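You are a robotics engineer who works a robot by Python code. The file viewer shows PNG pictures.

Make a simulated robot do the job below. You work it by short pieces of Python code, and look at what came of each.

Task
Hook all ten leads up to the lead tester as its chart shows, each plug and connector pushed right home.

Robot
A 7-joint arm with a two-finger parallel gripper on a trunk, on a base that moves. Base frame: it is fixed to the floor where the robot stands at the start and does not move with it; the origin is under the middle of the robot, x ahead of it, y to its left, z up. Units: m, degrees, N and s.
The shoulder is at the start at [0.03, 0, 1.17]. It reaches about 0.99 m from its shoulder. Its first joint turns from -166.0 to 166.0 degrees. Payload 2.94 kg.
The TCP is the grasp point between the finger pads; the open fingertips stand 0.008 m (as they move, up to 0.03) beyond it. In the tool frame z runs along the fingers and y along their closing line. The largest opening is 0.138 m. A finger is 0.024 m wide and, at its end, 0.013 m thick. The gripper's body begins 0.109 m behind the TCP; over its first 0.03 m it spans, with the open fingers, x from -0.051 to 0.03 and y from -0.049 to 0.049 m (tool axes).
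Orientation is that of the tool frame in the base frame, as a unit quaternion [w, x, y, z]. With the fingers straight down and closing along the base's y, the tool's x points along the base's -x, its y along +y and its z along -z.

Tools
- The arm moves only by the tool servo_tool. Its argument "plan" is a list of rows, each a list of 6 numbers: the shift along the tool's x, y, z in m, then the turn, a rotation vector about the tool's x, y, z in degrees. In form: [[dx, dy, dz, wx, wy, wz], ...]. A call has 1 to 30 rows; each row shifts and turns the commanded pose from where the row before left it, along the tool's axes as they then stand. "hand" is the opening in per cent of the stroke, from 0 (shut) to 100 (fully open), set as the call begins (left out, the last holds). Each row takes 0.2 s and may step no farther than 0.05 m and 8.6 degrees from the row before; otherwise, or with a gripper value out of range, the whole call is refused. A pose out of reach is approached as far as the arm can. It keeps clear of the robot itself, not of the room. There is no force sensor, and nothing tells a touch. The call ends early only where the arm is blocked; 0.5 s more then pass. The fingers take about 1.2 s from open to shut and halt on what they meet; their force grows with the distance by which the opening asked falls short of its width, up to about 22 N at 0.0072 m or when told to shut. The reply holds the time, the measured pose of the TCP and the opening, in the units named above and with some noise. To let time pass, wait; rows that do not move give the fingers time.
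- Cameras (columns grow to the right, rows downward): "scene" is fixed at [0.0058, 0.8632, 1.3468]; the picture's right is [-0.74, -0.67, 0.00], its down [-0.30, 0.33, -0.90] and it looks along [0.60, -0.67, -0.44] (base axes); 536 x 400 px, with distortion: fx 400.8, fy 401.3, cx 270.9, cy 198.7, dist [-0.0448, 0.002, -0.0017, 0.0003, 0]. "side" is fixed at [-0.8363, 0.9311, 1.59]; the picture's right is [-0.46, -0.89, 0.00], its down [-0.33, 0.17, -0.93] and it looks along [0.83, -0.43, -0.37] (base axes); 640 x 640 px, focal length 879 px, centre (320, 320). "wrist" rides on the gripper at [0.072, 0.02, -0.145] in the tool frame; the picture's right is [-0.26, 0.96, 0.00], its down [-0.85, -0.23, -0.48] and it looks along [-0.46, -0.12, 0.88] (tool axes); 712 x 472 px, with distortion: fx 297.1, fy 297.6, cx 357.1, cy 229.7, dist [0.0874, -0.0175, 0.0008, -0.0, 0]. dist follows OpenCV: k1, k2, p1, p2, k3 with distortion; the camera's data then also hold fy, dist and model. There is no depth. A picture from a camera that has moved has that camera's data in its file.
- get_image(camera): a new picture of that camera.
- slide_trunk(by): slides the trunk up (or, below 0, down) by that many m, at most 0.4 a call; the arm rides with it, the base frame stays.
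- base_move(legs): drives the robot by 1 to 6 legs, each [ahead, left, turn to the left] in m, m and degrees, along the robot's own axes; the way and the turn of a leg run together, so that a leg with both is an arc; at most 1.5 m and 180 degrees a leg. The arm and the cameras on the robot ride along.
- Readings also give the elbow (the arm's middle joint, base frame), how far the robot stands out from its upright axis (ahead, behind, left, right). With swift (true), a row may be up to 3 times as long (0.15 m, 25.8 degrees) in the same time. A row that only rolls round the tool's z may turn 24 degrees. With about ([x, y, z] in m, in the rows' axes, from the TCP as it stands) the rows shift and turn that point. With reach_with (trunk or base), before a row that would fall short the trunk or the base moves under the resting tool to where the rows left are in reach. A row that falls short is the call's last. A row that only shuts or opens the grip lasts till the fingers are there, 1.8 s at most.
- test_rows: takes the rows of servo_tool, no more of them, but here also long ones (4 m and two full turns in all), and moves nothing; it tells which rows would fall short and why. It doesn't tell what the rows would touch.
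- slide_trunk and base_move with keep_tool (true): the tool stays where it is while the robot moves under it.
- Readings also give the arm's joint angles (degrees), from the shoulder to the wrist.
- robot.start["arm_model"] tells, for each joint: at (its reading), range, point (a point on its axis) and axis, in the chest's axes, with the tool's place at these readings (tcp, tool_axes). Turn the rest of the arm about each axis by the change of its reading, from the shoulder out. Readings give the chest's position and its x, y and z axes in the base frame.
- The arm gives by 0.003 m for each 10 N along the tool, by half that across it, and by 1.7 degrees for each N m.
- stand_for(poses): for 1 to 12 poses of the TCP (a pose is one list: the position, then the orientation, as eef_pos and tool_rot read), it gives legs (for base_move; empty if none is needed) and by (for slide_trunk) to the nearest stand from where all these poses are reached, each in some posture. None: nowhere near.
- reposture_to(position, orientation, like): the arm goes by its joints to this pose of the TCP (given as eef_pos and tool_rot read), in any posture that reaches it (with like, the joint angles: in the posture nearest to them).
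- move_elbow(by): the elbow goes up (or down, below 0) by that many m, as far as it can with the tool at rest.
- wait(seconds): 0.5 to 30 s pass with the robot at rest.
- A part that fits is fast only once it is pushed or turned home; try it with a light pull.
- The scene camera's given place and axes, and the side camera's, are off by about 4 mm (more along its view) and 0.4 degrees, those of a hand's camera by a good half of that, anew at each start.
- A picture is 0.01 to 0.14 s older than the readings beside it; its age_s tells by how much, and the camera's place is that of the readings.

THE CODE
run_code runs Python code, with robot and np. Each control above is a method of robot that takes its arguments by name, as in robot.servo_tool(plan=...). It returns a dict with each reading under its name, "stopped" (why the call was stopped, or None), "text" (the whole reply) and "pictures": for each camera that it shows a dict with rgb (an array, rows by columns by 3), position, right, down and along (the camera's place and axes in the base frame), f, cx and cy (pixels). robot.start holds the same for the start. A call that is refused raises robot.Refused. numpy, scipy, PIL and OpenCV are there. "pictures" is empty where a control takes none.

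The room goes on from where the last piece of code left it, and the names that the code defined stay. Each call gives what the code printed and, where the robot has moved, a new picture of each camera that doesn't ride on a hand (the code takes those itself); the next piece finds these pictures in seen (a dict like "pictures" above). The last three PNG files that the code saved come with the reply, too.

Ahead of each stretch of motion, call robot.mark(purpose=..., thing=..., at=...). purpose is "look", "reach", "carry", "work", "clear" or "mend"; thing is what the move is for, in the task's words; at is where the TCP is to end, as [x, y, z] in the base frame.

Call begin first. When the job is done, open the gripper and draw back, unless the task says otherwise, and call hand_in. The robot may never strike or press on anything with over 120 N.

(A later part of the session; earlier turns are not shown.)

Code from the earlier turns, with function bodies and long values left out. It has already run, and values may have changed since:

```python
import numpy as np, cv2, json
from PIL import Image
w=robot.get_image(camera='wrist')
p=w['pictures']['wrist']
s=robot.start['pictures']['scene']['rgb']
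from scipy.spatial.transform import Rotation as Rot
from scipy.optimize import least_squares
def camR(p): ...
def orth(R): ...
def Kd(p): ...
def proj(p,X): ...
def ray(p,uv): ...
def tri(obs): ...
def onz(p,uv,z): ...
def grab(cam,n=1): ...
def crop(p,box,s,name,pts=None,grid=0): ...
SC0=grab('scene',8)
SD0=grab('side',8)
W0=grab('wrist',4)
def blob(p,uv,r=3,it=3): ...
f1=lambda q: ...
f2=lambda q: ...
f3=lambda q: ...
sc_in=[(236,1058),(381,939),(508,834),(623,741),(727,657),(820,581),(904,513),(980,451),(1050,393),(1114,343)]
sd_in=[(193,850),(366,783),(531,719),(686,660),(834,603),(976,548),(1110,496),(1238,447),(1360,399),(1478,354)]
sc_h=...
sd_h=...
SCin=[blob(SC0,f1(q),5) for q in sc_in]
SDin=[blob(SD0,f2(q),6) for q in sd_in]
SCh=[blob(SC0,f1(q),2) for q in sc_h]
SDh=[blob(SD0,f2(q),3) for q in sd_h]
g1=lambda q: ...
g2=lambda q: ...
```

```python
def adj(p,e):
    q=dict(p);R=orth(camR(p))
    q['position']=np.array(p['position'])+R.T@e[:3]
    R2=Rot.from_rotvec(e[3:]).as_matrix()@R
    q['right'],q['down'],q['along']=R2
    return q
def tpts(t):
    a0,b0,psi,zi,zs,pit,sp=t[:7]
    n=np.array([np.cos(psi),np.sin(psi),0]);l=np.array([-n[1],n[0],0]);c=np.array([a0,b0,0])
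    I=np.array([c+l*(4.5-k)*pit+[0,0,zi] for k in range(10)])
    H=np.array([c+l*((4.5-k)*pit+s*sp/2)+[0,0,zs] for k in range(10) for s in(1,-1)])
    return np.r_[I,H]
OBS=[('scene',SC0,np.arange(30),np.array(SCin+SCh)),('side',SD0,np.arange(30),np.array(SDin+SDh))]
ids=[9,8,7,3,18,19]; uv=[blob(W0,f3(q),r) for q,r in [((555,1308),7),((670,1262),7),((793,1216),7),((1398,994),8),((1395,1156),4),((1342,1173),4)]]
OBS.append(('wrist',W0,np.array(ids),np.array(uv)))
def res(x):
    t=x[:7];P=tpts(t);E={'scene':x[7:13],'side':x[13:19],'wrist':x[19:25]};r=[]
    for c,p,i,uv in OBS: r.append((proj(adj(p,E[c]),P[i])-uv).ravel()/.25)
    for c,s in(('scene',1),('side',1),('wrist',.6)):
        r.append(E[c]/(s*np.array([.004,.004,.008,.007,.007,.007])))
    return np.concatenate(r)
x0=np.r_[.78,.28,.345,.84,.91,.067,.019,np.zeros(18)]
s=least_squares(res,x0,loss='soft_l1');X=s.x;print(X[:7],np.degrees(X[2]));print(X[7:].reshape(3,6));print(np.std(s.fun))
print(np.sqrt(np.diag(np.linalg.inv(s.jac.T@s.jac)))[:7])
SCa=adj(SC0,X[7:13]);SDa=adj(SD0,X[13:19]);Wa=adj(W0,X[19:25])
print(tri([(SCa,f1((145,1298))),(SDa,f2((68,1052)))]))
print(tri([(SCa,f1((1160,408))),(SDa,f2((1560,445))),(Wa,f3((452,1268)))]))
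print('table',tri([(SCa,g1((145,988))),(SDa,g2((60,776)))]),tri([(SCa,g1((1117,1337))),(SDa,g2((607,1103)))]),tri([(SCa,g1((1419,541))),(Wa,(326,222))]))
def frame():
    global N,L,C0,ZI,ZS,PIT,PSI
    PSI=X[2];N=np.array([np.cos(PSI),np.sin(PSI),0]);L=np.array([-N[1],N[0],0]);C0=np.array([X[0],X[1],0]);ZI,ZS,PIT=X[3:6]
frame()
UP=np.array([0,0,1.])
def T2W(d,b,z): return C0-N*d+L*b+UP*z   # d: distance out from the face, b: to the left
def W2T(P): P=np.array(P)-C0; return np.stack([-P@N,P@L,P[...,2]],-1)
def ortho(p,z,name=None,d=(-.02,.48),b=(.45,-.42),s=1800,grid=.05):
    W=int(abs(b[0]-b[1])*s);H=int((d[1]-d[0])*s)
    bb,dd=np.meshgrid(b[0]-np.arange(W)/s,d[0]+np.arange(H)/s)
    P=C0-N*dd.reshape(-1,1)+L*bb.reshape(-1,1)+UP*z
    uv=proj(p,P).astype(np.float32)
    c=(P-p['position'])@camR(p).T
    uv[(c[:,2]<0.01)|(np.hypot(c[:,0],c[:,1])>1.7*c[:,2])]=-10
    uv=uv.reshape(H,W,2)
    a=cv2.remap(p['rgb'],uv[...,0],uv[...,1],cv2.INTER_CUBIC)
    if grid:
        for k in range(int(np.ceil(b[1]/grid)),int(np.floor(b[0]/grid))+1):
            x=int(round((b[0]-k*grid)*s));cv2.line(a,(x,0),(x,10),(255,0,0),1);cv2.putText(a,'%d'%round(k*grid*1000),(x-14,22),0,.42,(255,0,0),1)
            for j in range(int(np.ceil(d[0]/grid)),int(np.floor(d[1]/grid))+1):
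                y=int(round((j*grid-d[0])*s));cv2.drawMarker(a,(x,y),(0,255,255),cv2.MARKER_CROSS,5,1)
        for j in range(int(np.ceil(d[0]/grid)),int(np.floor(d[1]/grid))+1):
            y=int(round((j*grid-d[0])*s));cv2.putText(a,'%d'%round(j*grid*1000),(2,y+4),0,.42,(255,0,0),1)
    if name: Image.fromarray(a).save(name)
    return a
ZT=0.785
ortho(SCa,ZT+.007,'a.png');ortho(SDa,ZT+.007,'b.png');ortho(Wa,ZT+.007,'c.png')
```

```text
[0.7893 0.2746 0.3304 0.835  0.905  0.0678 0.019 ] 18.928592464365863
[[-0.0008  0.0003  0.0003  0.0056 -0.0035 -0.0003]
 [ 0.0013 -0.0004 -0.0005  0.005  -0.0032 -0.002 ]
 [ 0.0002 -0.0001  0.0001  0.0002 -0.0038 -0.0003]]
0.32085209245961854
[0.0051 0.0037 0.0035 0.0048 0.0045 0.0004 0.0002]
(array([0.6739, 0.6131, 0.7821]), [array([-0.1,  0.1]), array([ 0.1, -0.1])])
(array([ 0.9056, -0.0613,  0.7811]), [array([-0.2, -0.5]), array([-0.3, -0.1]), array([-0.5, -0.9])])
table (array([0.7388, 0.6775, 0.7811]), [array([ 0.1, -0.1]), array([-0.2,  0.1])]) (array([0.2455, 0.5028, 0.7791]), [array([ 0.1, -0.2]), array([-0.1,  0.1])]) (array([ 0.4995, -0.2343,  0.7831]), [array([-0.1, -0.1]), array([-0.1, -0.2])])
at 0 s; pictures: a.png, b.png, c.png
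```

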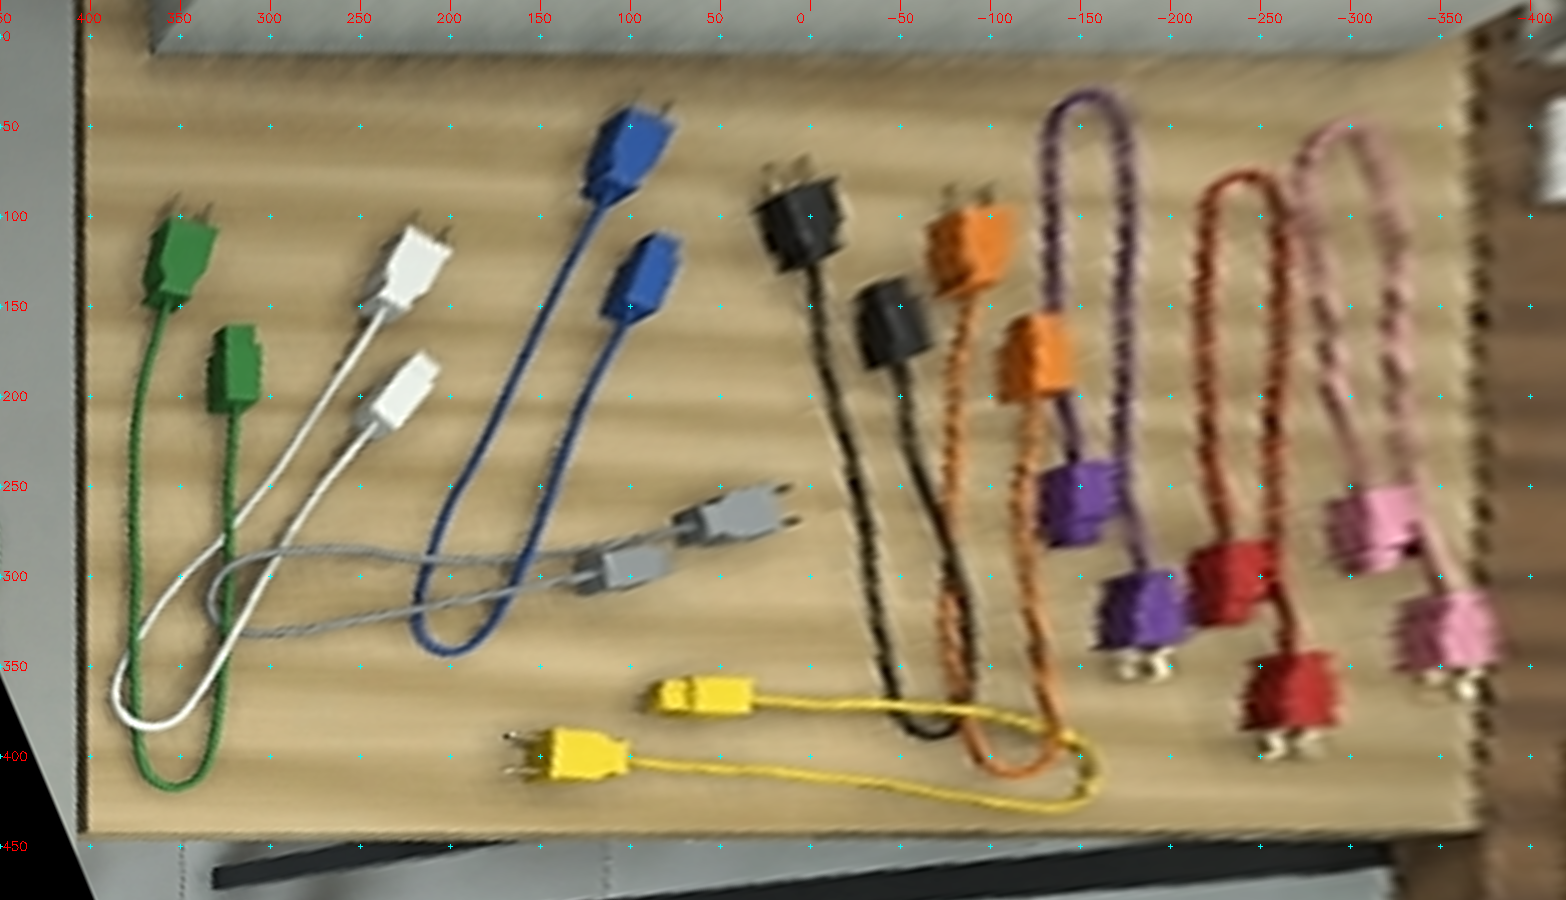

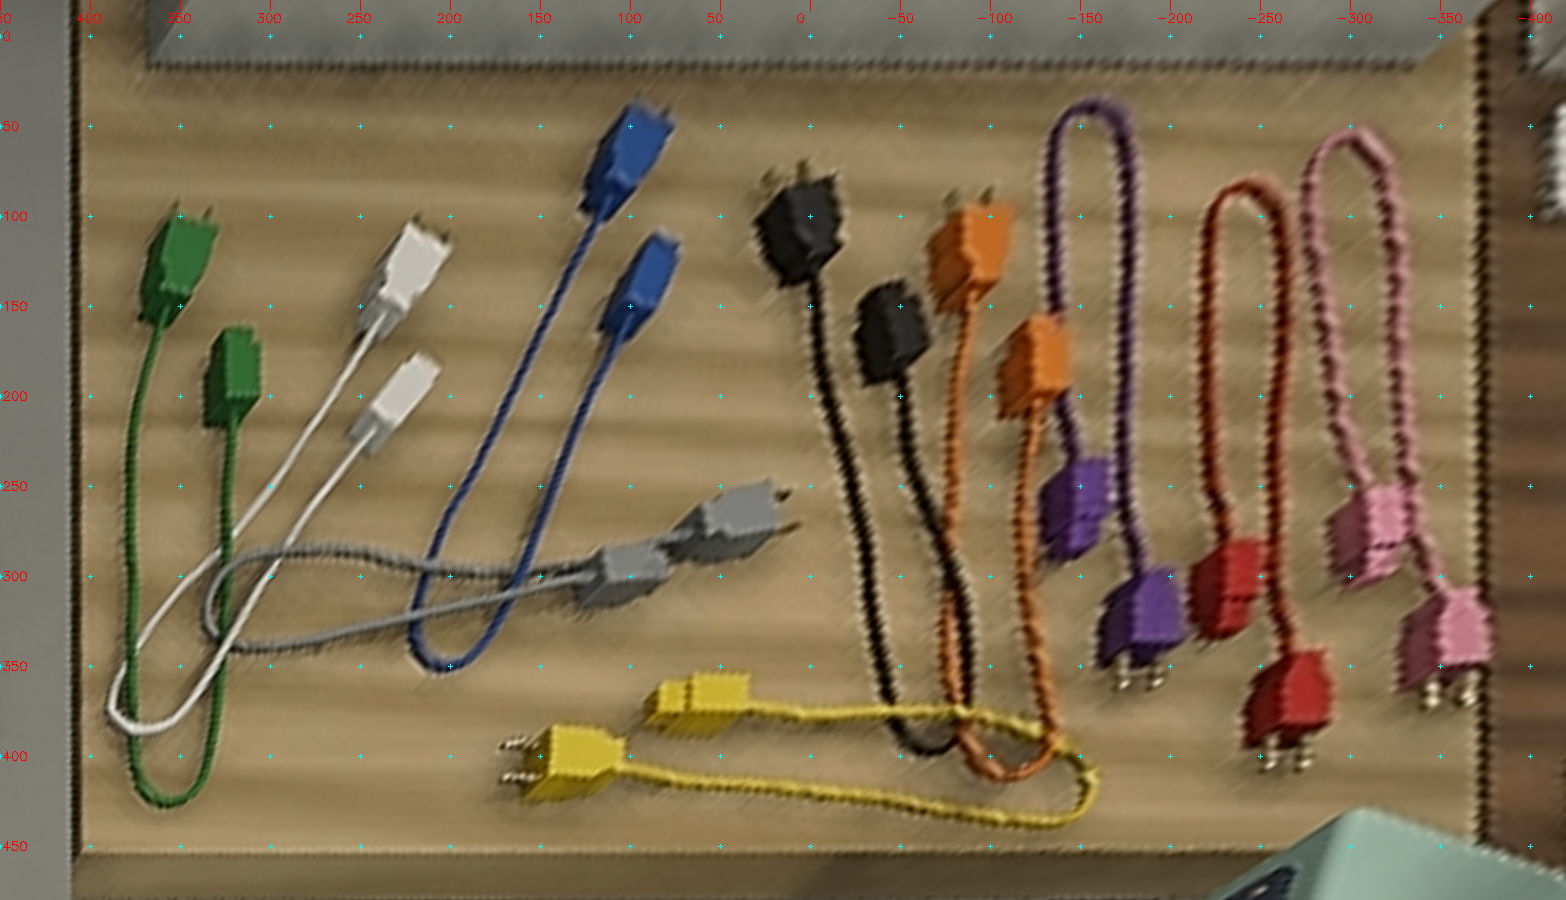

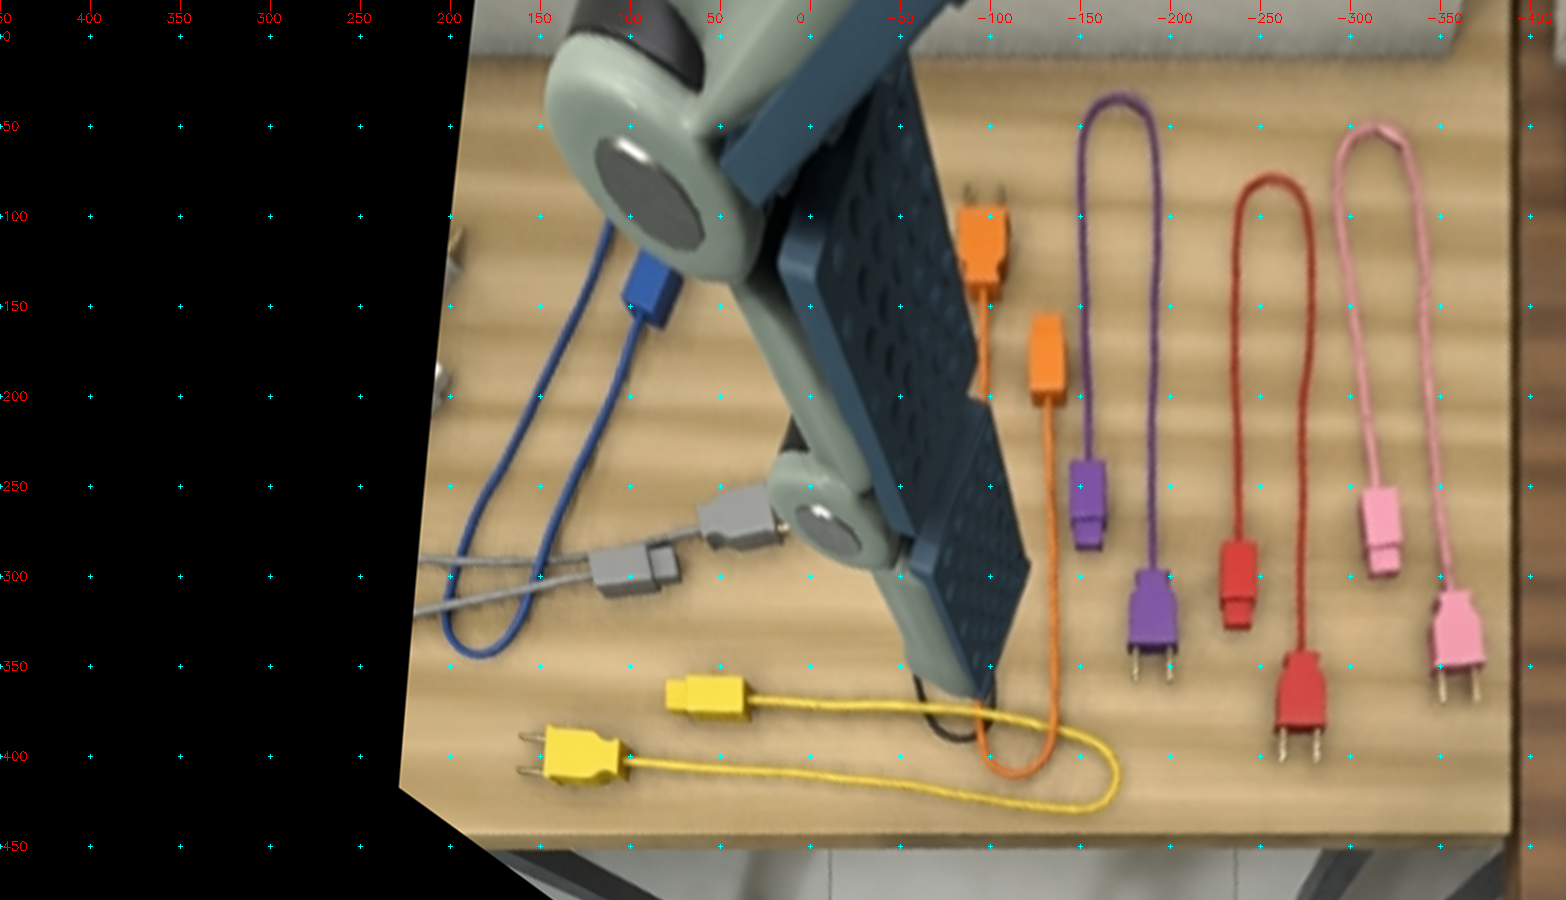

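```python
SC1=grab('scene',12);SD1=grab('side',12)
crop(SC1,(215,270,315,380),13,'a.png')
crop(SD1,(190,420,310,520),13,'b.png')
am=robot.start['arm_model']
Q0=np.radians(am['at']);RNG=np.radians(am['range']);PT=np.array(am['point']);AX=np.array(am['axis']);AX/=np.linalg.norm(AX,axis=1)[:,None]
TCP0=np.array(am['tcp']);RT0=orth(np.array(am['tool_axes']).T)
def fk(q,chest=(np.array([0,0,1.17]),np.eye(3)),full=False):
    R=np.eye(3);t=np.zeros(3);pts=[];axs=[]
    for i in range(7):
        pts.append(R@PT[i]+t);axs.append(R@AX[i])
        Ri=Rot.from_rotvec(AX[i]*(q[i]-Q0[i])).as_matrix()
        t=t+R@(PT[i]-Ri@PT[i]);R=R@Ri
    c,Rc=chest
    P=c+Rc@(R@TCP0+t);Rt=Rc@R@RT0
    if full: return P,Rt,c+np.array(pts)@Rc.T,np.array(axs)@Rc.T
    return P,Rt
def ik(P,R,q,chest,it=60):
    q=q.copy()
    for k in range(it):
        p,r,pts,axs=fk(q,chest,True)
        e=np.r_[P-p,.3*Rot.from_matrix(R@r.T).as_rotvec()]
        if np.linalg.norm(e)<1e-4:break
        J=np.r_[np.cross(axs,p-pts).T,.3*axs.T]
        dq=J.T@np.linalg.solve(J@J.T+1e-4*np.eye(6),e)
        dq*=min(1,.3/np.abs(dq).max())
        q=np.clip(q+dq,RNG[:,0],RNG[:,1])
    return q,np.linalg.norm(e)
def toolR(yaw,tilt):
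    # yaw: heading (deg) of the held end, 0 = straight into the tester, + to the left; tilt: fingers lean forward from the vertical
    a=PSI+np.radians(yaw);f=np.array([np.cos(a),np.sin(a),0]);t=np.radians(tilt)
    z=f*np.sin(t)-UP*np.cos(t);y=np.array([-f[1],f[0],0]);return np.c_[np.cross(y,z),y,z]
print(W2T([0,0,0]))
for adv in(0.05,.09):
  for zc in (1.17,1.10):
    ch=(N*adv+UP*zc,Rot.from_euler('z',PSI).as_matrix());print('adv',adv,zc)
    for nm,d,b,z,yaw in[('A',.02,.305,.835,0),('K',.02,-.305,.835,0),('s1',.02,.305,.905,0),('s5',.02,0,.905,0),('gr',.18,.32,.79,0),('yel',.4,.13,.79,90),('grey',.3,.1,.79,-85),('pink',.27,-.32,.79,-175),('red',.37,-.27,.79,-179),('pur',.25,-.155,.79,-179)]:
        R=toolR(yaw,25);P=T2W(d,b,z)-R[:,2]*.025
        q=Q0.copy()
        for f in np.linspace(0,1,6): q,e=ik(P,toolR(yaw*f,25),q,ch)
        print(nm,np.degrees(q).round(0),round(e,4))
```

```text
[ 0.8357 -0.0037  0.    ]
adv 0.05 1.17
A [-31.  75. -11.  42.  -3.  41.  32.] 0.0
K [ 22.  74. -12.  44.  32.  43. -43.] 0.0
s1 [-30.  68.  -8.  44.  -6.  46.  32.] 0.0
s5 [ -7.  54. -11.  73.  16.  29. -10.] 0.0
gr [-47.  60. -16.  86.  -8.  15.  48.] 0.0001
yel [  -1.   45.    1.  128. -104.  -25.   17.] 0.0
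grey [-71.  80. -63.  99.  55.  53.  76.] 0.0
pink [ 29.  80.   9.  39. 159. -84. -25.] 0.0
red [ 65.  87.  69.  81. 103. -94.  12.] 0.0
pur [ 19.  72.  12.  56. 162. -77.  -6.] 0.0
adv 0.05 1.1
A [-30.  68.  -8.  44.  -6.  46.  32.] 0.0
K [ 21.  68. -14.  46.  32.  48. -41.] 0.0
s1 [-29.  63.  -5.  42.  -8.  53.  31.] 0.0
s5 [ -7.  48. -11.  72.  14.  36.  -8.] 0.0001
gr [-43.  51. -11.  89. -17.  22.  53.] 0.0
yel [  -8.   33.   -7.  131. -116.  -32.   32.] 0.0
grey [-69.  66. -61. 102.  40.  51.  82.] 0.0
pink [  6.  88. -74.  44.  57.  96. 127.] 0.0
red [ 30.  53.   4.  83. 164. -67. -19.] 0.0001
pur [-15.  86. -75.  60.  62.  98. 136.] 0.0001
adv 0.09 1.17
A [-34.  67. -11.  59.  -5.  33.  35.] 0.0
K [ 23.  66. -10.  60.  35.  35. -51.] 0.0
s1 [-32.  60.  -8.  60.  -9.  38.  36.] 0.0
s5 [ -7.  48. -10.  85.  16.  23. -12.] 0.0001
gr [-51.  57. -18.  94. -10.  12.  54.] 0.0
yel [-13.  44. -12. 135. -89. -33.   4.] 0.0
grey [-76.  78. -63. 107.  58.  51.  74.] 0.0
pink [ 46.  78.  39.  57. 129. -83. -11.] 0.0
red [  74.   95.   79.   90.   92. -103.   16.] 0.0
pur [ 31.  70.  30.  70. 144. -75.   5.] 0.0
adv 0.09 1.1
A [-32.  60.  -8.  60.  -9.  38.  36.] 0.0
K [ 21.  60. -13.  62.  34.  41. -48.] 0.0
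s1 [-31.  55.  -4.  59. -12.  45.  35.] 0.0
s5 [ -8.  42. -11.  84.  13.  31.  -9.] 0.0
gr [-47.  48. -12.  96. -22.  18.  61.] 0.0
yel [ -23.   32.  -23.  138. -103.  -38.   20.] 0.0
grey [-76.  66. -63. 109.  43.  50.  80.] 0.0
pink [ -1.  86. -76.  60.  58.  92. 118.] 0.0001
red [ 31.  49.   2.  92. 164. -62. -20.] 0.0001
pur [ 21.  58.  11.  73. 164. -75.  -6.] 0.0001
at 0 s; pictures: a.png, b.png
```

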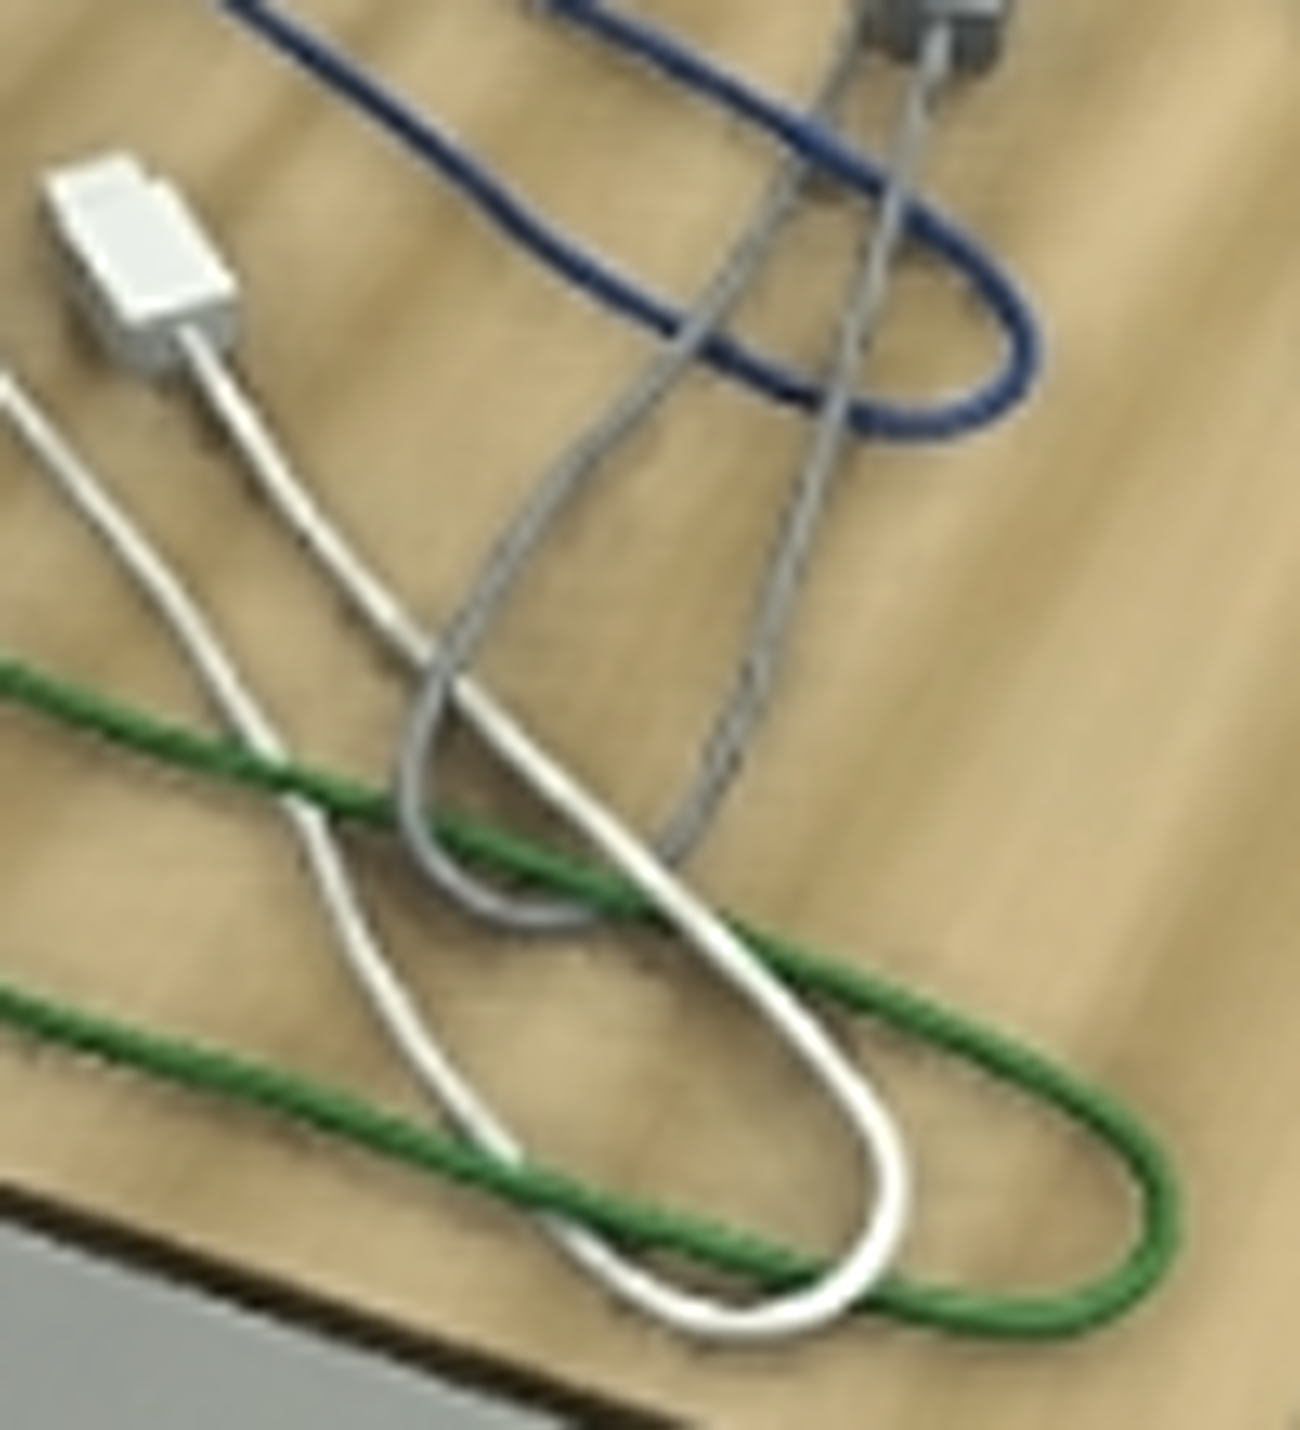

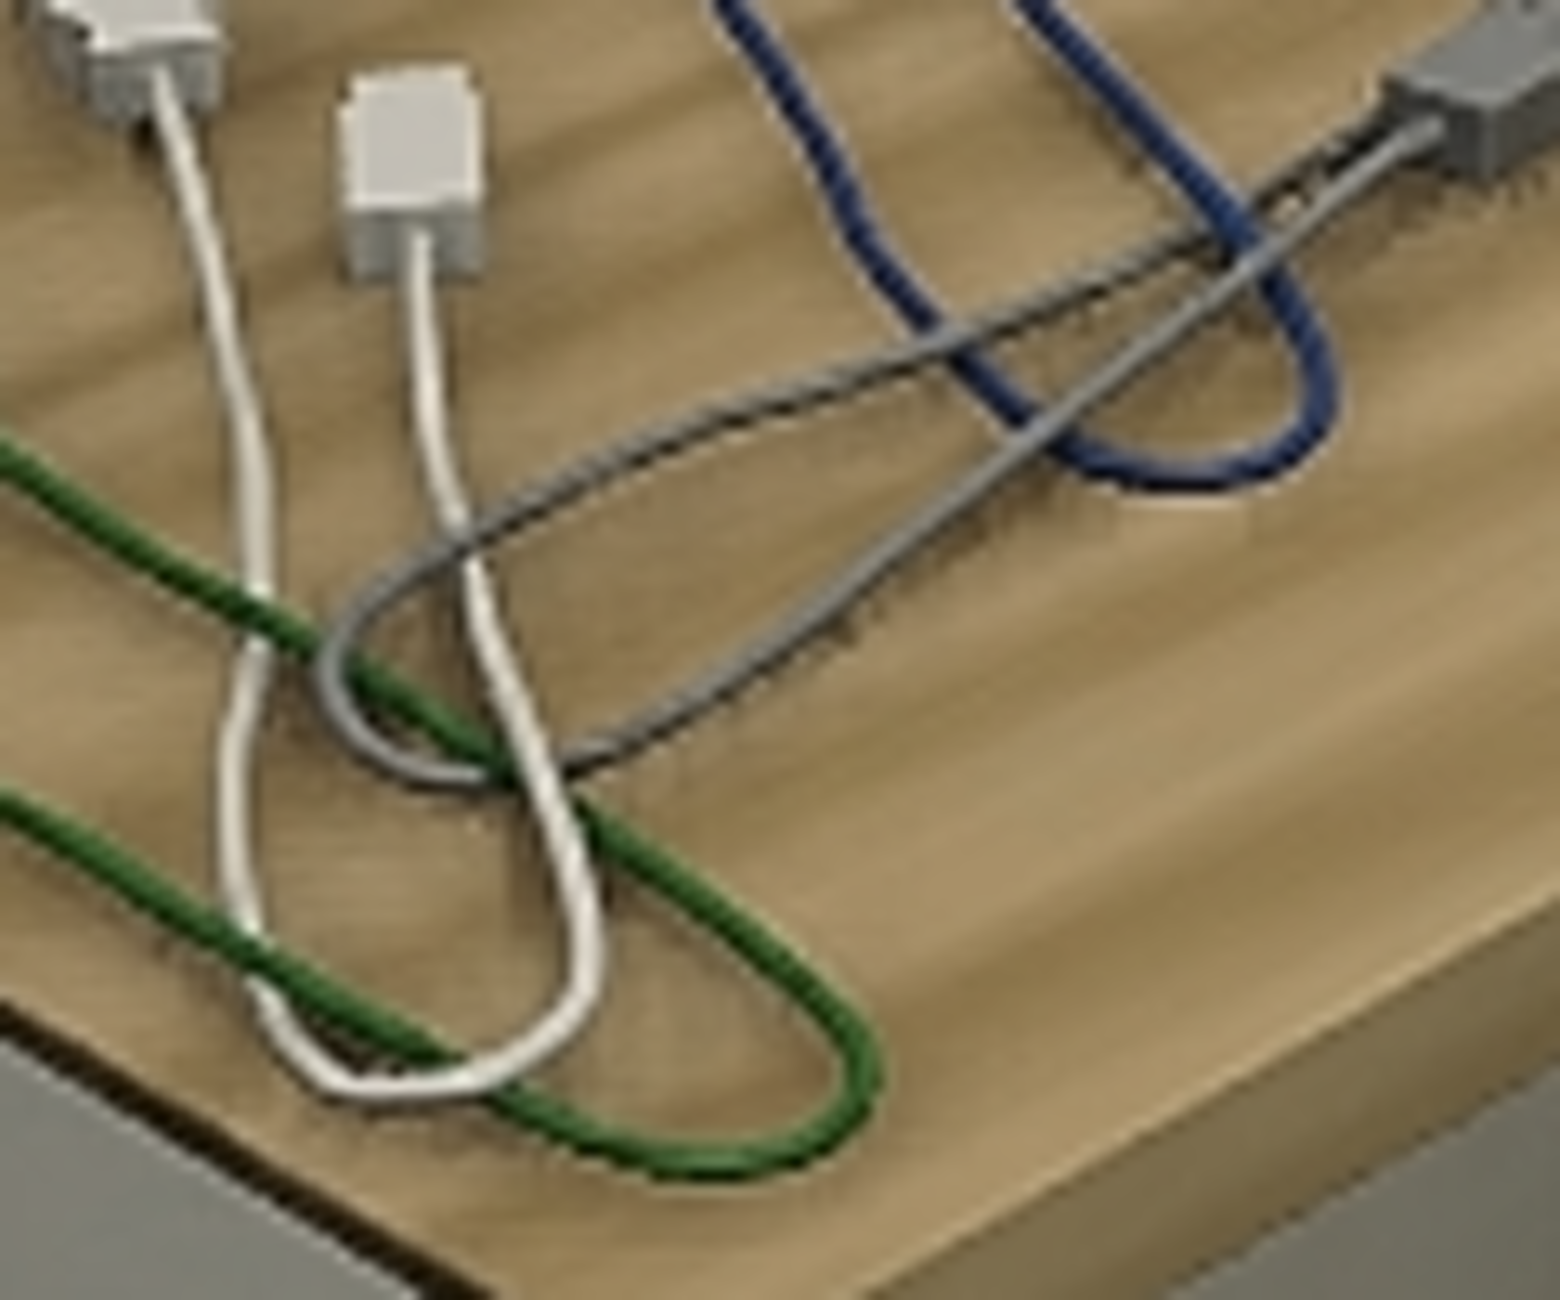

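```python
robot.mark(purpose='reach',thing='grey lead',at=T2W(.284,.262,.81).round(3).tolist())
r=robot.base_move(legs=[[0.07,0.012,18.9]])
print(r['text'])
WP=[W0]
W1=grab('wrist',4);WP.append(W1)
print({a:b for a,b in W1.items() if a!='rgb'})
crop(W1,(0,0,712,472),2,'a.png')
print(robot.get_image(camera='wrist')['text'])
```

```text
t: 2.5
eef_pos: [0.4214, 0.0099, 1.1621]
tool_rot: [0.0, -0.163, 0.987, 0.0]
opening: 0.1383
joint angles: [-11.7, -8.6, -31.0, 119.0, -4.8, 68.5, -17.3]
elbow: [0.0832, 0.0046, 1.5292]
trunk travel left (down, up): [-0.39, 0.064]
robot x, y, heading: [0.0645, 0.0206, 18.6]
stands out: [0.382, 0.283, 0.283, 0.283]
chest position: [0.0674, 0.0233, 1.1698]
chest axes: [[0.9469, 0.3215, 0.0003], [-0.3215, 0.9469, 0.0], [-0.0003, -0.0001, 1.0]]
{'position': array([0.3476, 0.0051, 1.3079]), 'right': array([-0.0625,  0.9981,  0.0014]), 'down': array([0.8778, 0.0542, 0.4761]), 'along': array([ 0.4751,  0.031 , -0.8794]), 'f': 297.1, 'cx': 357.1, 'cy': 229.7, 'fy': 297.6, 'dist': array([ 0.0874, -0.0175,  0.0008, -0.    ,  0.    ]), 'model': 'radial', 'age_s': 0.041}
taken
at 2 s; pictures: scene, side, a.png
```

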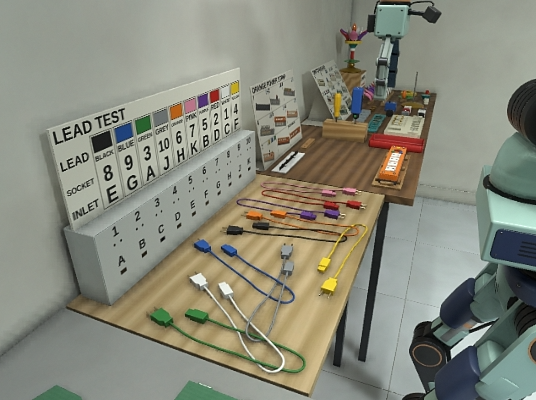

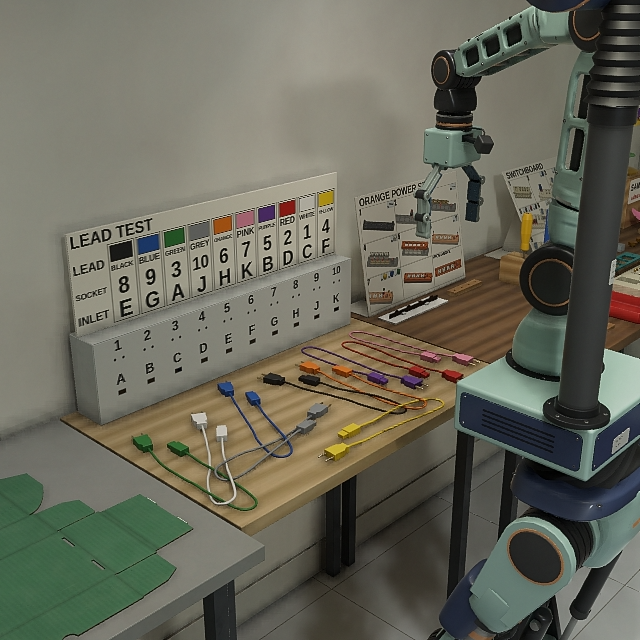

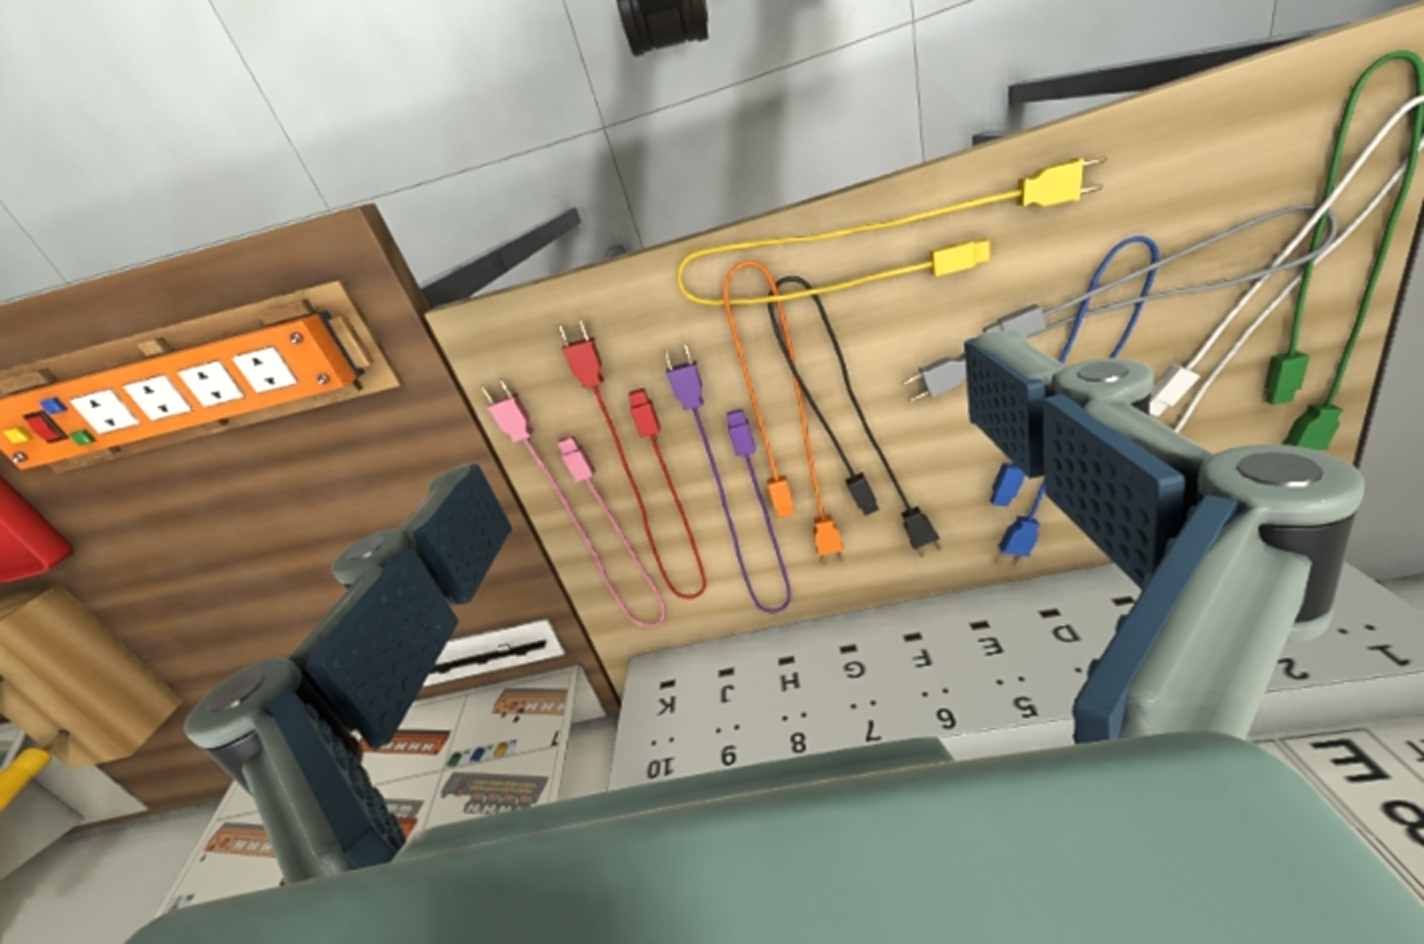

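```python
from scipy.spatial.transform import Slerp
RCT=orth(camR(W0))  # rows: camera axes in base at start
def q2R(q): return Rot.from_quat([q[1],q[2],q[3],q[0]]).as_matrix()
def R2q(R):
    q=Rot.from_matrix(R).as_quat();return [q[3],q[0],q[1],q[2]]
S=r
Pc=np.array(S['eef_pos']);Rc=q2R(S['tool_rot'])
LOG=[]
def path(wps,v=.04,w=7.5,rnd=.03,ease=True,start=None):
    P0,R0=start if start else (Pc,Rc)
    Ps=[P0]+[np.array(p,float) for p,_ in wps];Rs=[R0]+[R for _,R in wps]
    dp=[];dr=[]
    for i in range(len(Ps)-1):
        rv=Rot.from_matrix(Rs[i+1]@Rs[i].T).as_rotvec()
        n=max(np.linalg.norm(Ps[i+1]-Ps[i])/v,np.degrees(np.linalg.norm(rv))/w,1e-3)
        m=max(2,int(n*20))
        for k in range(m):
            dp.append(Ps[i]+(Ps[i+1]-Ps[i])*k/m);dr.append(Rot.from_rotvec(rv*k/m).as_matrix()@Rs[i])
    dp.append(Ps[-1]);dr.append(Rs[-1]);dp=np.array(dp)
    h=int(rnd/v*20)
    if h>0 and len(wps)>1:
        sm=dp.copy()
        for i in range(len(dp)):
            k=min(h,i,len(dp)-1-i);sm[i]=dp[i-k:i+k+1].mean(0)
        dp=sm
    tot=(len(dp)-1)/20
    n=int(np.ceil(tot))+(1 if ease and tot>1.5 else 0)
    wt=np.ones(n)
    if ease and tot>1.5: wt[0]=wt[-1]=.5
    s=np.cumsum(wt)/wt.sum()*(len(dp)-1)
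    out=[]
    for x in s:
        i=min(int(x),len(dp)-2);f=x-i
        rv=Rot.from_matrix(dr[i+1]@dr[i].T).as_rotvec()
        out.append((dp[i]*(1-f)+dp[i+1]*f,Rot.from_rotvec(rv*f).as_matrix()@dr[i]))
    return out
def torows(poses,start=None):
    P,R=start if start else (Pc,Rc);rows=[]
    for p,r in poses:
        rows.append(np.r_[R.T@(p-P),np.degrees(Rot.from_matrix(R.T@r).as_rotvec())].round(6).tolist());P,R=p,r
    return rows
def send(poses,hand=None,quiet=False):
    global Pc,Rc,S
    for i in range(0,len(poses),30):
        ch=poses[i:i+30];kw={} if hand is None else {'hand':float(hand)}
        S=robot.servo_tool(plan=torows(ch),**kw)
        Pc,Rc=ch[-1]
        e=np.array(S['eef_pos'])-Pc;er=np.degrees(Rot.from_matrix(q2R(S['tool_rot'])@Rc.T).as_rotvec())
        LOG.append((Pc.copy(),Rc.copy(),{k:v for k,v in S.items() if k!='pictures'}))
        if not quiet or S['stopped']: print('t',S['t'],'at dbz',(W2T(Pc)*1000).round(1),'err dbz',(np.array([-e@N,e@L,e[2]])*1000).round(1),'rot',er.round(2),'open',S['opening'],'q',S['joint angles'],S['stopped'] or '')
        if S['stopped']:
            print(S['text']);Pc=np.array(S['eef_pos']);Rc=q2R(S['tool_rot']);raise RuntimeError('stopped')
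    return S
def go(wps,hand=None,**k): return send(path(wps,**k),hand)
def test(wps,**k):
    t=robot.test_rows(plan=torows(wps));print(t['text']);return t
def snap(n=3):
    p=grab('wrist',n);p['Pc']=Pc.copy();p['Rc']=Rc.copy();p['open']=S['opening'];WP.append(p);return p
A1=(T2W(.33,.12,1.0),toolR(-40,0));A2=(T2W(.284,.262,.88),toolR(-90,0))
test([A1,A2,(T2W(.284,.262,.81),toolR(-90,0)),(T2W(.30,.35,1.2),toolR(-90,0))])
go([A1],hand=35);print(S['pictures'].keys());W2=snap()
go([A2],hand=16);W3=snap()
crop(W2,(0,0,712,472),2,'a.png');crop(W3,(0,0,712,472),2,'b.png')
```

```text
every row is in reach
t 4.7 at dbz [ 330.  120. 1000.] err dbz [ 1.4 -1.8  0. ] rot [-0.27 -0.18 -0.02] open 0.0482 q [-28.8, 20.1, -13.5, 116.1, 6.2, 44.5, 51.5] 
dict_keys([])
t 6.7 at dbz [284. 262. 880.] err dbz [0.2 0.3 0.8] rot [-0.44  0.17 -0.12] open 0.0214 q [-46.0, 46.6, -20.9, 96.4, 22.8, 41.8, 103.7]
at 7 s; pictures: scene, side, a.png, b.png
```

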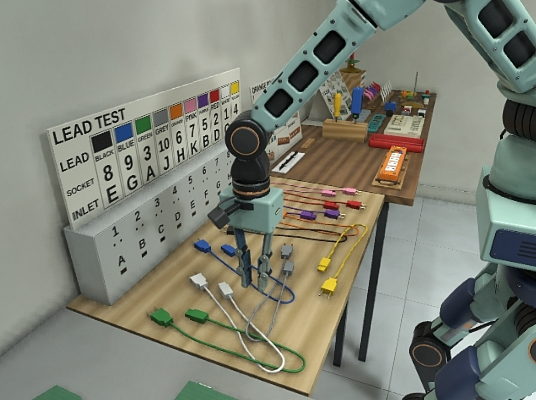

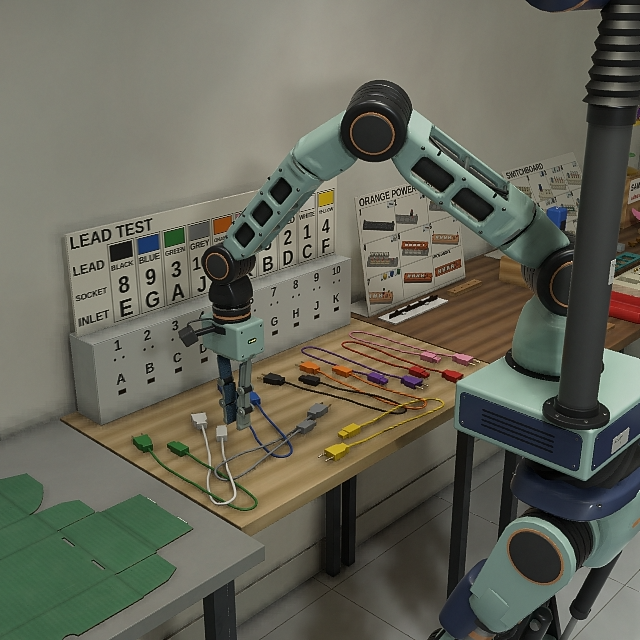

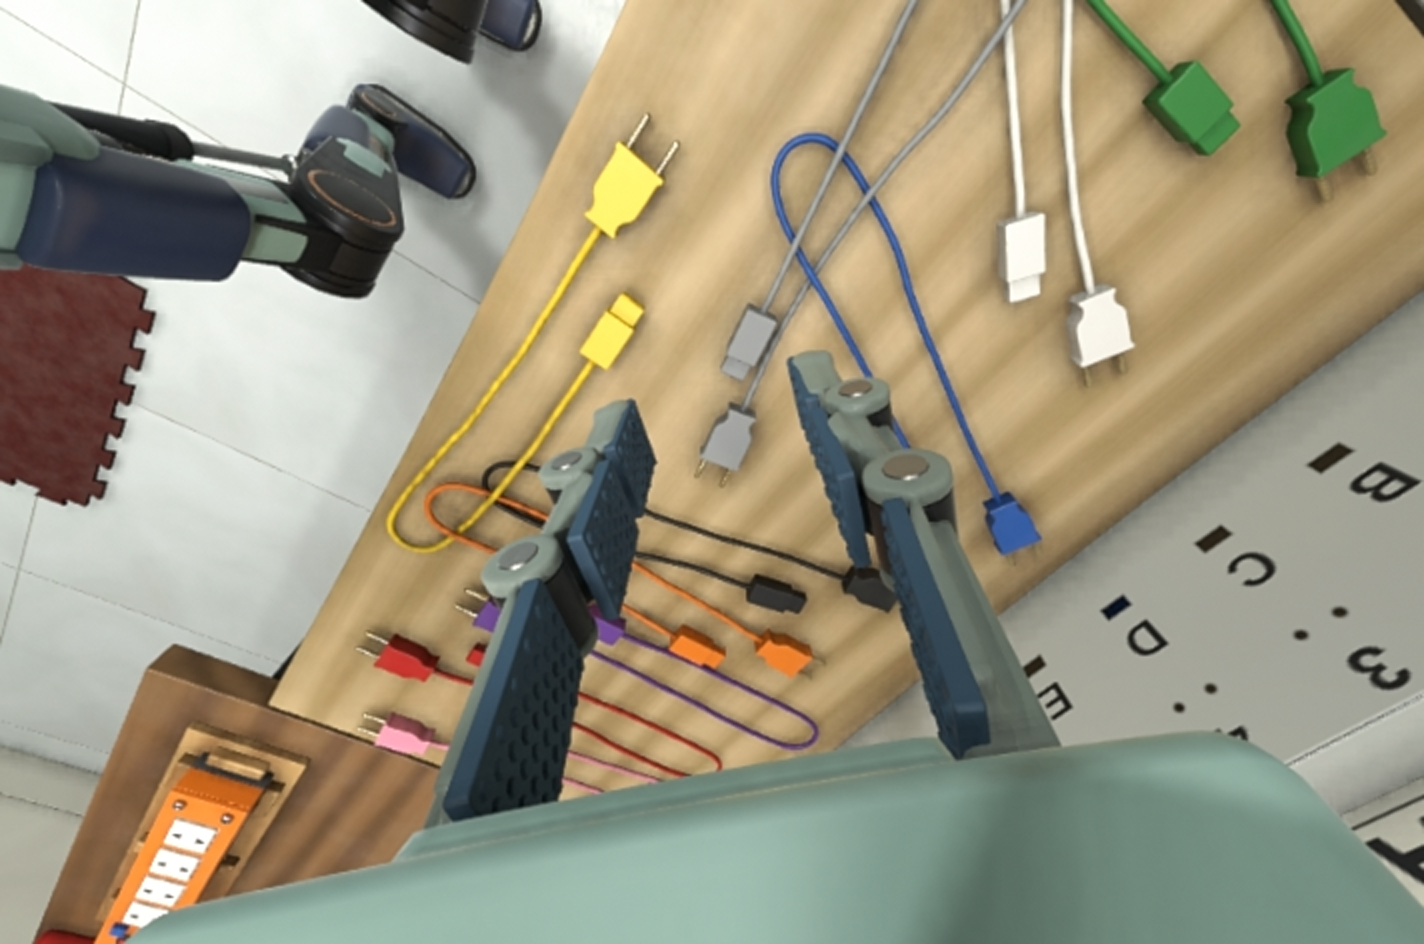

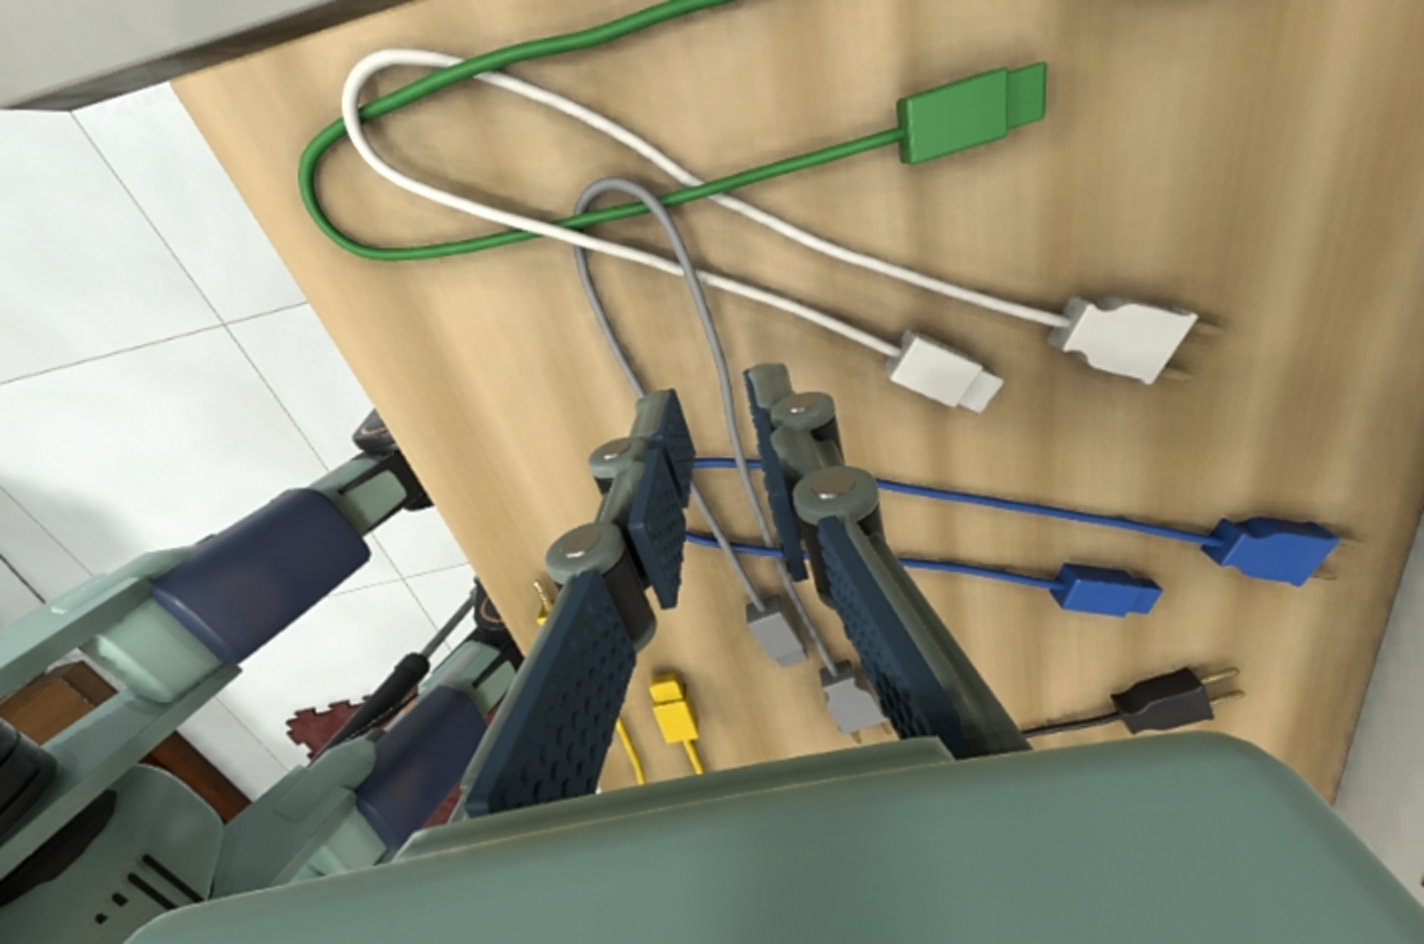

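```python
def campose(p): return np.array(p['position']),orth(camR(p))
for i in range(4):
    p=robot.get_image(camera='wrist')['pictures']['wrist'];c,R=campose(p)
    print(c,Rc.T@(c-Pc),p['right'],p['age_s'])
for i in range(2):
    r=robot.wait(seconds=.5);p=robot.get_image(camera='wrist')['pictures']['wrist'];c,R=campose(p)
    Rm=q2R(r['tool_rot'])
    print(r['t'],r['eef_pos'],r['tool_rot'],r['opening'],r['joint angles'],r['chest position'],c,Rm.T@(c-r['eef_pos']),p['right'])
print(Pc,R2q(Rc),S['eef_pos'],S['tool_rot'],W3['position'])
crop(W3,(430,20,630,220),7,'a.png',grid=20)
crop(W3,(270,160,460,380),7,'b.png',grid=20)
```

```text
[0.4309 0.5046 1.024 ] [ 0.0718  0.0195 -0.144 ] [ 0.998   0.0636 -0.0048] 0.025
[0.4309 0.5046 1.024 ] [ 0.0718  0.0195 -0.144 ] [ 0.998   0.0636 -0.0048] 0.025
[0.4309 0.5046 1.024 ] [ 0.0718  0.0195 -0.144 ] [ 0.998   0.0636 -0.0048] 0.025
[0.4309 0.5046 1.024 ] [ 0.0718  0.0195 -0.144 ] [ 0.998   0.0636 -0.0048] 0.025
7.2 [0.4349, 0.4301, 0.8798] [0.0, 0.581, 0.814, -0.002] 0.0214 [-45.9, 46.6, -20.8, 96.4, 22.9, 41.6, 103.5] [0.0679, 0.0235, 1.17] [0.4318 0.5045 1.0239] [ 0.071   0.0208 -0.1443] [ 0.9979  0.0659 -0.0027]
7.7 [0.4349, 0.4301, 0.8799] [0.0, 0.58, 0.814, -0.002] 0.0214 [-45.9, 46.6, -20.8, 96.4, 22.9, 41.6, 103.5] [0.0679, 0.0235, 1.17] [0.4318 0.5045 1.024 ] [ 0.071   0.0209 -0.1443] [ 0.9978  0.0662 -0.0026]
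[0.4357 0.4303 0.88  ] [np.float64(0.0), np.float64(0.5812101576349634), np.float64(0.8137534962517463), np.float64(0.0)] [0.4354, 0.4305, 0.8808] [0.001, 0.582, 0.813, -0.004] [0.4309 0.5046 1.024 ]
at 8 s; pictures: scene, side, a.png, b.png
```

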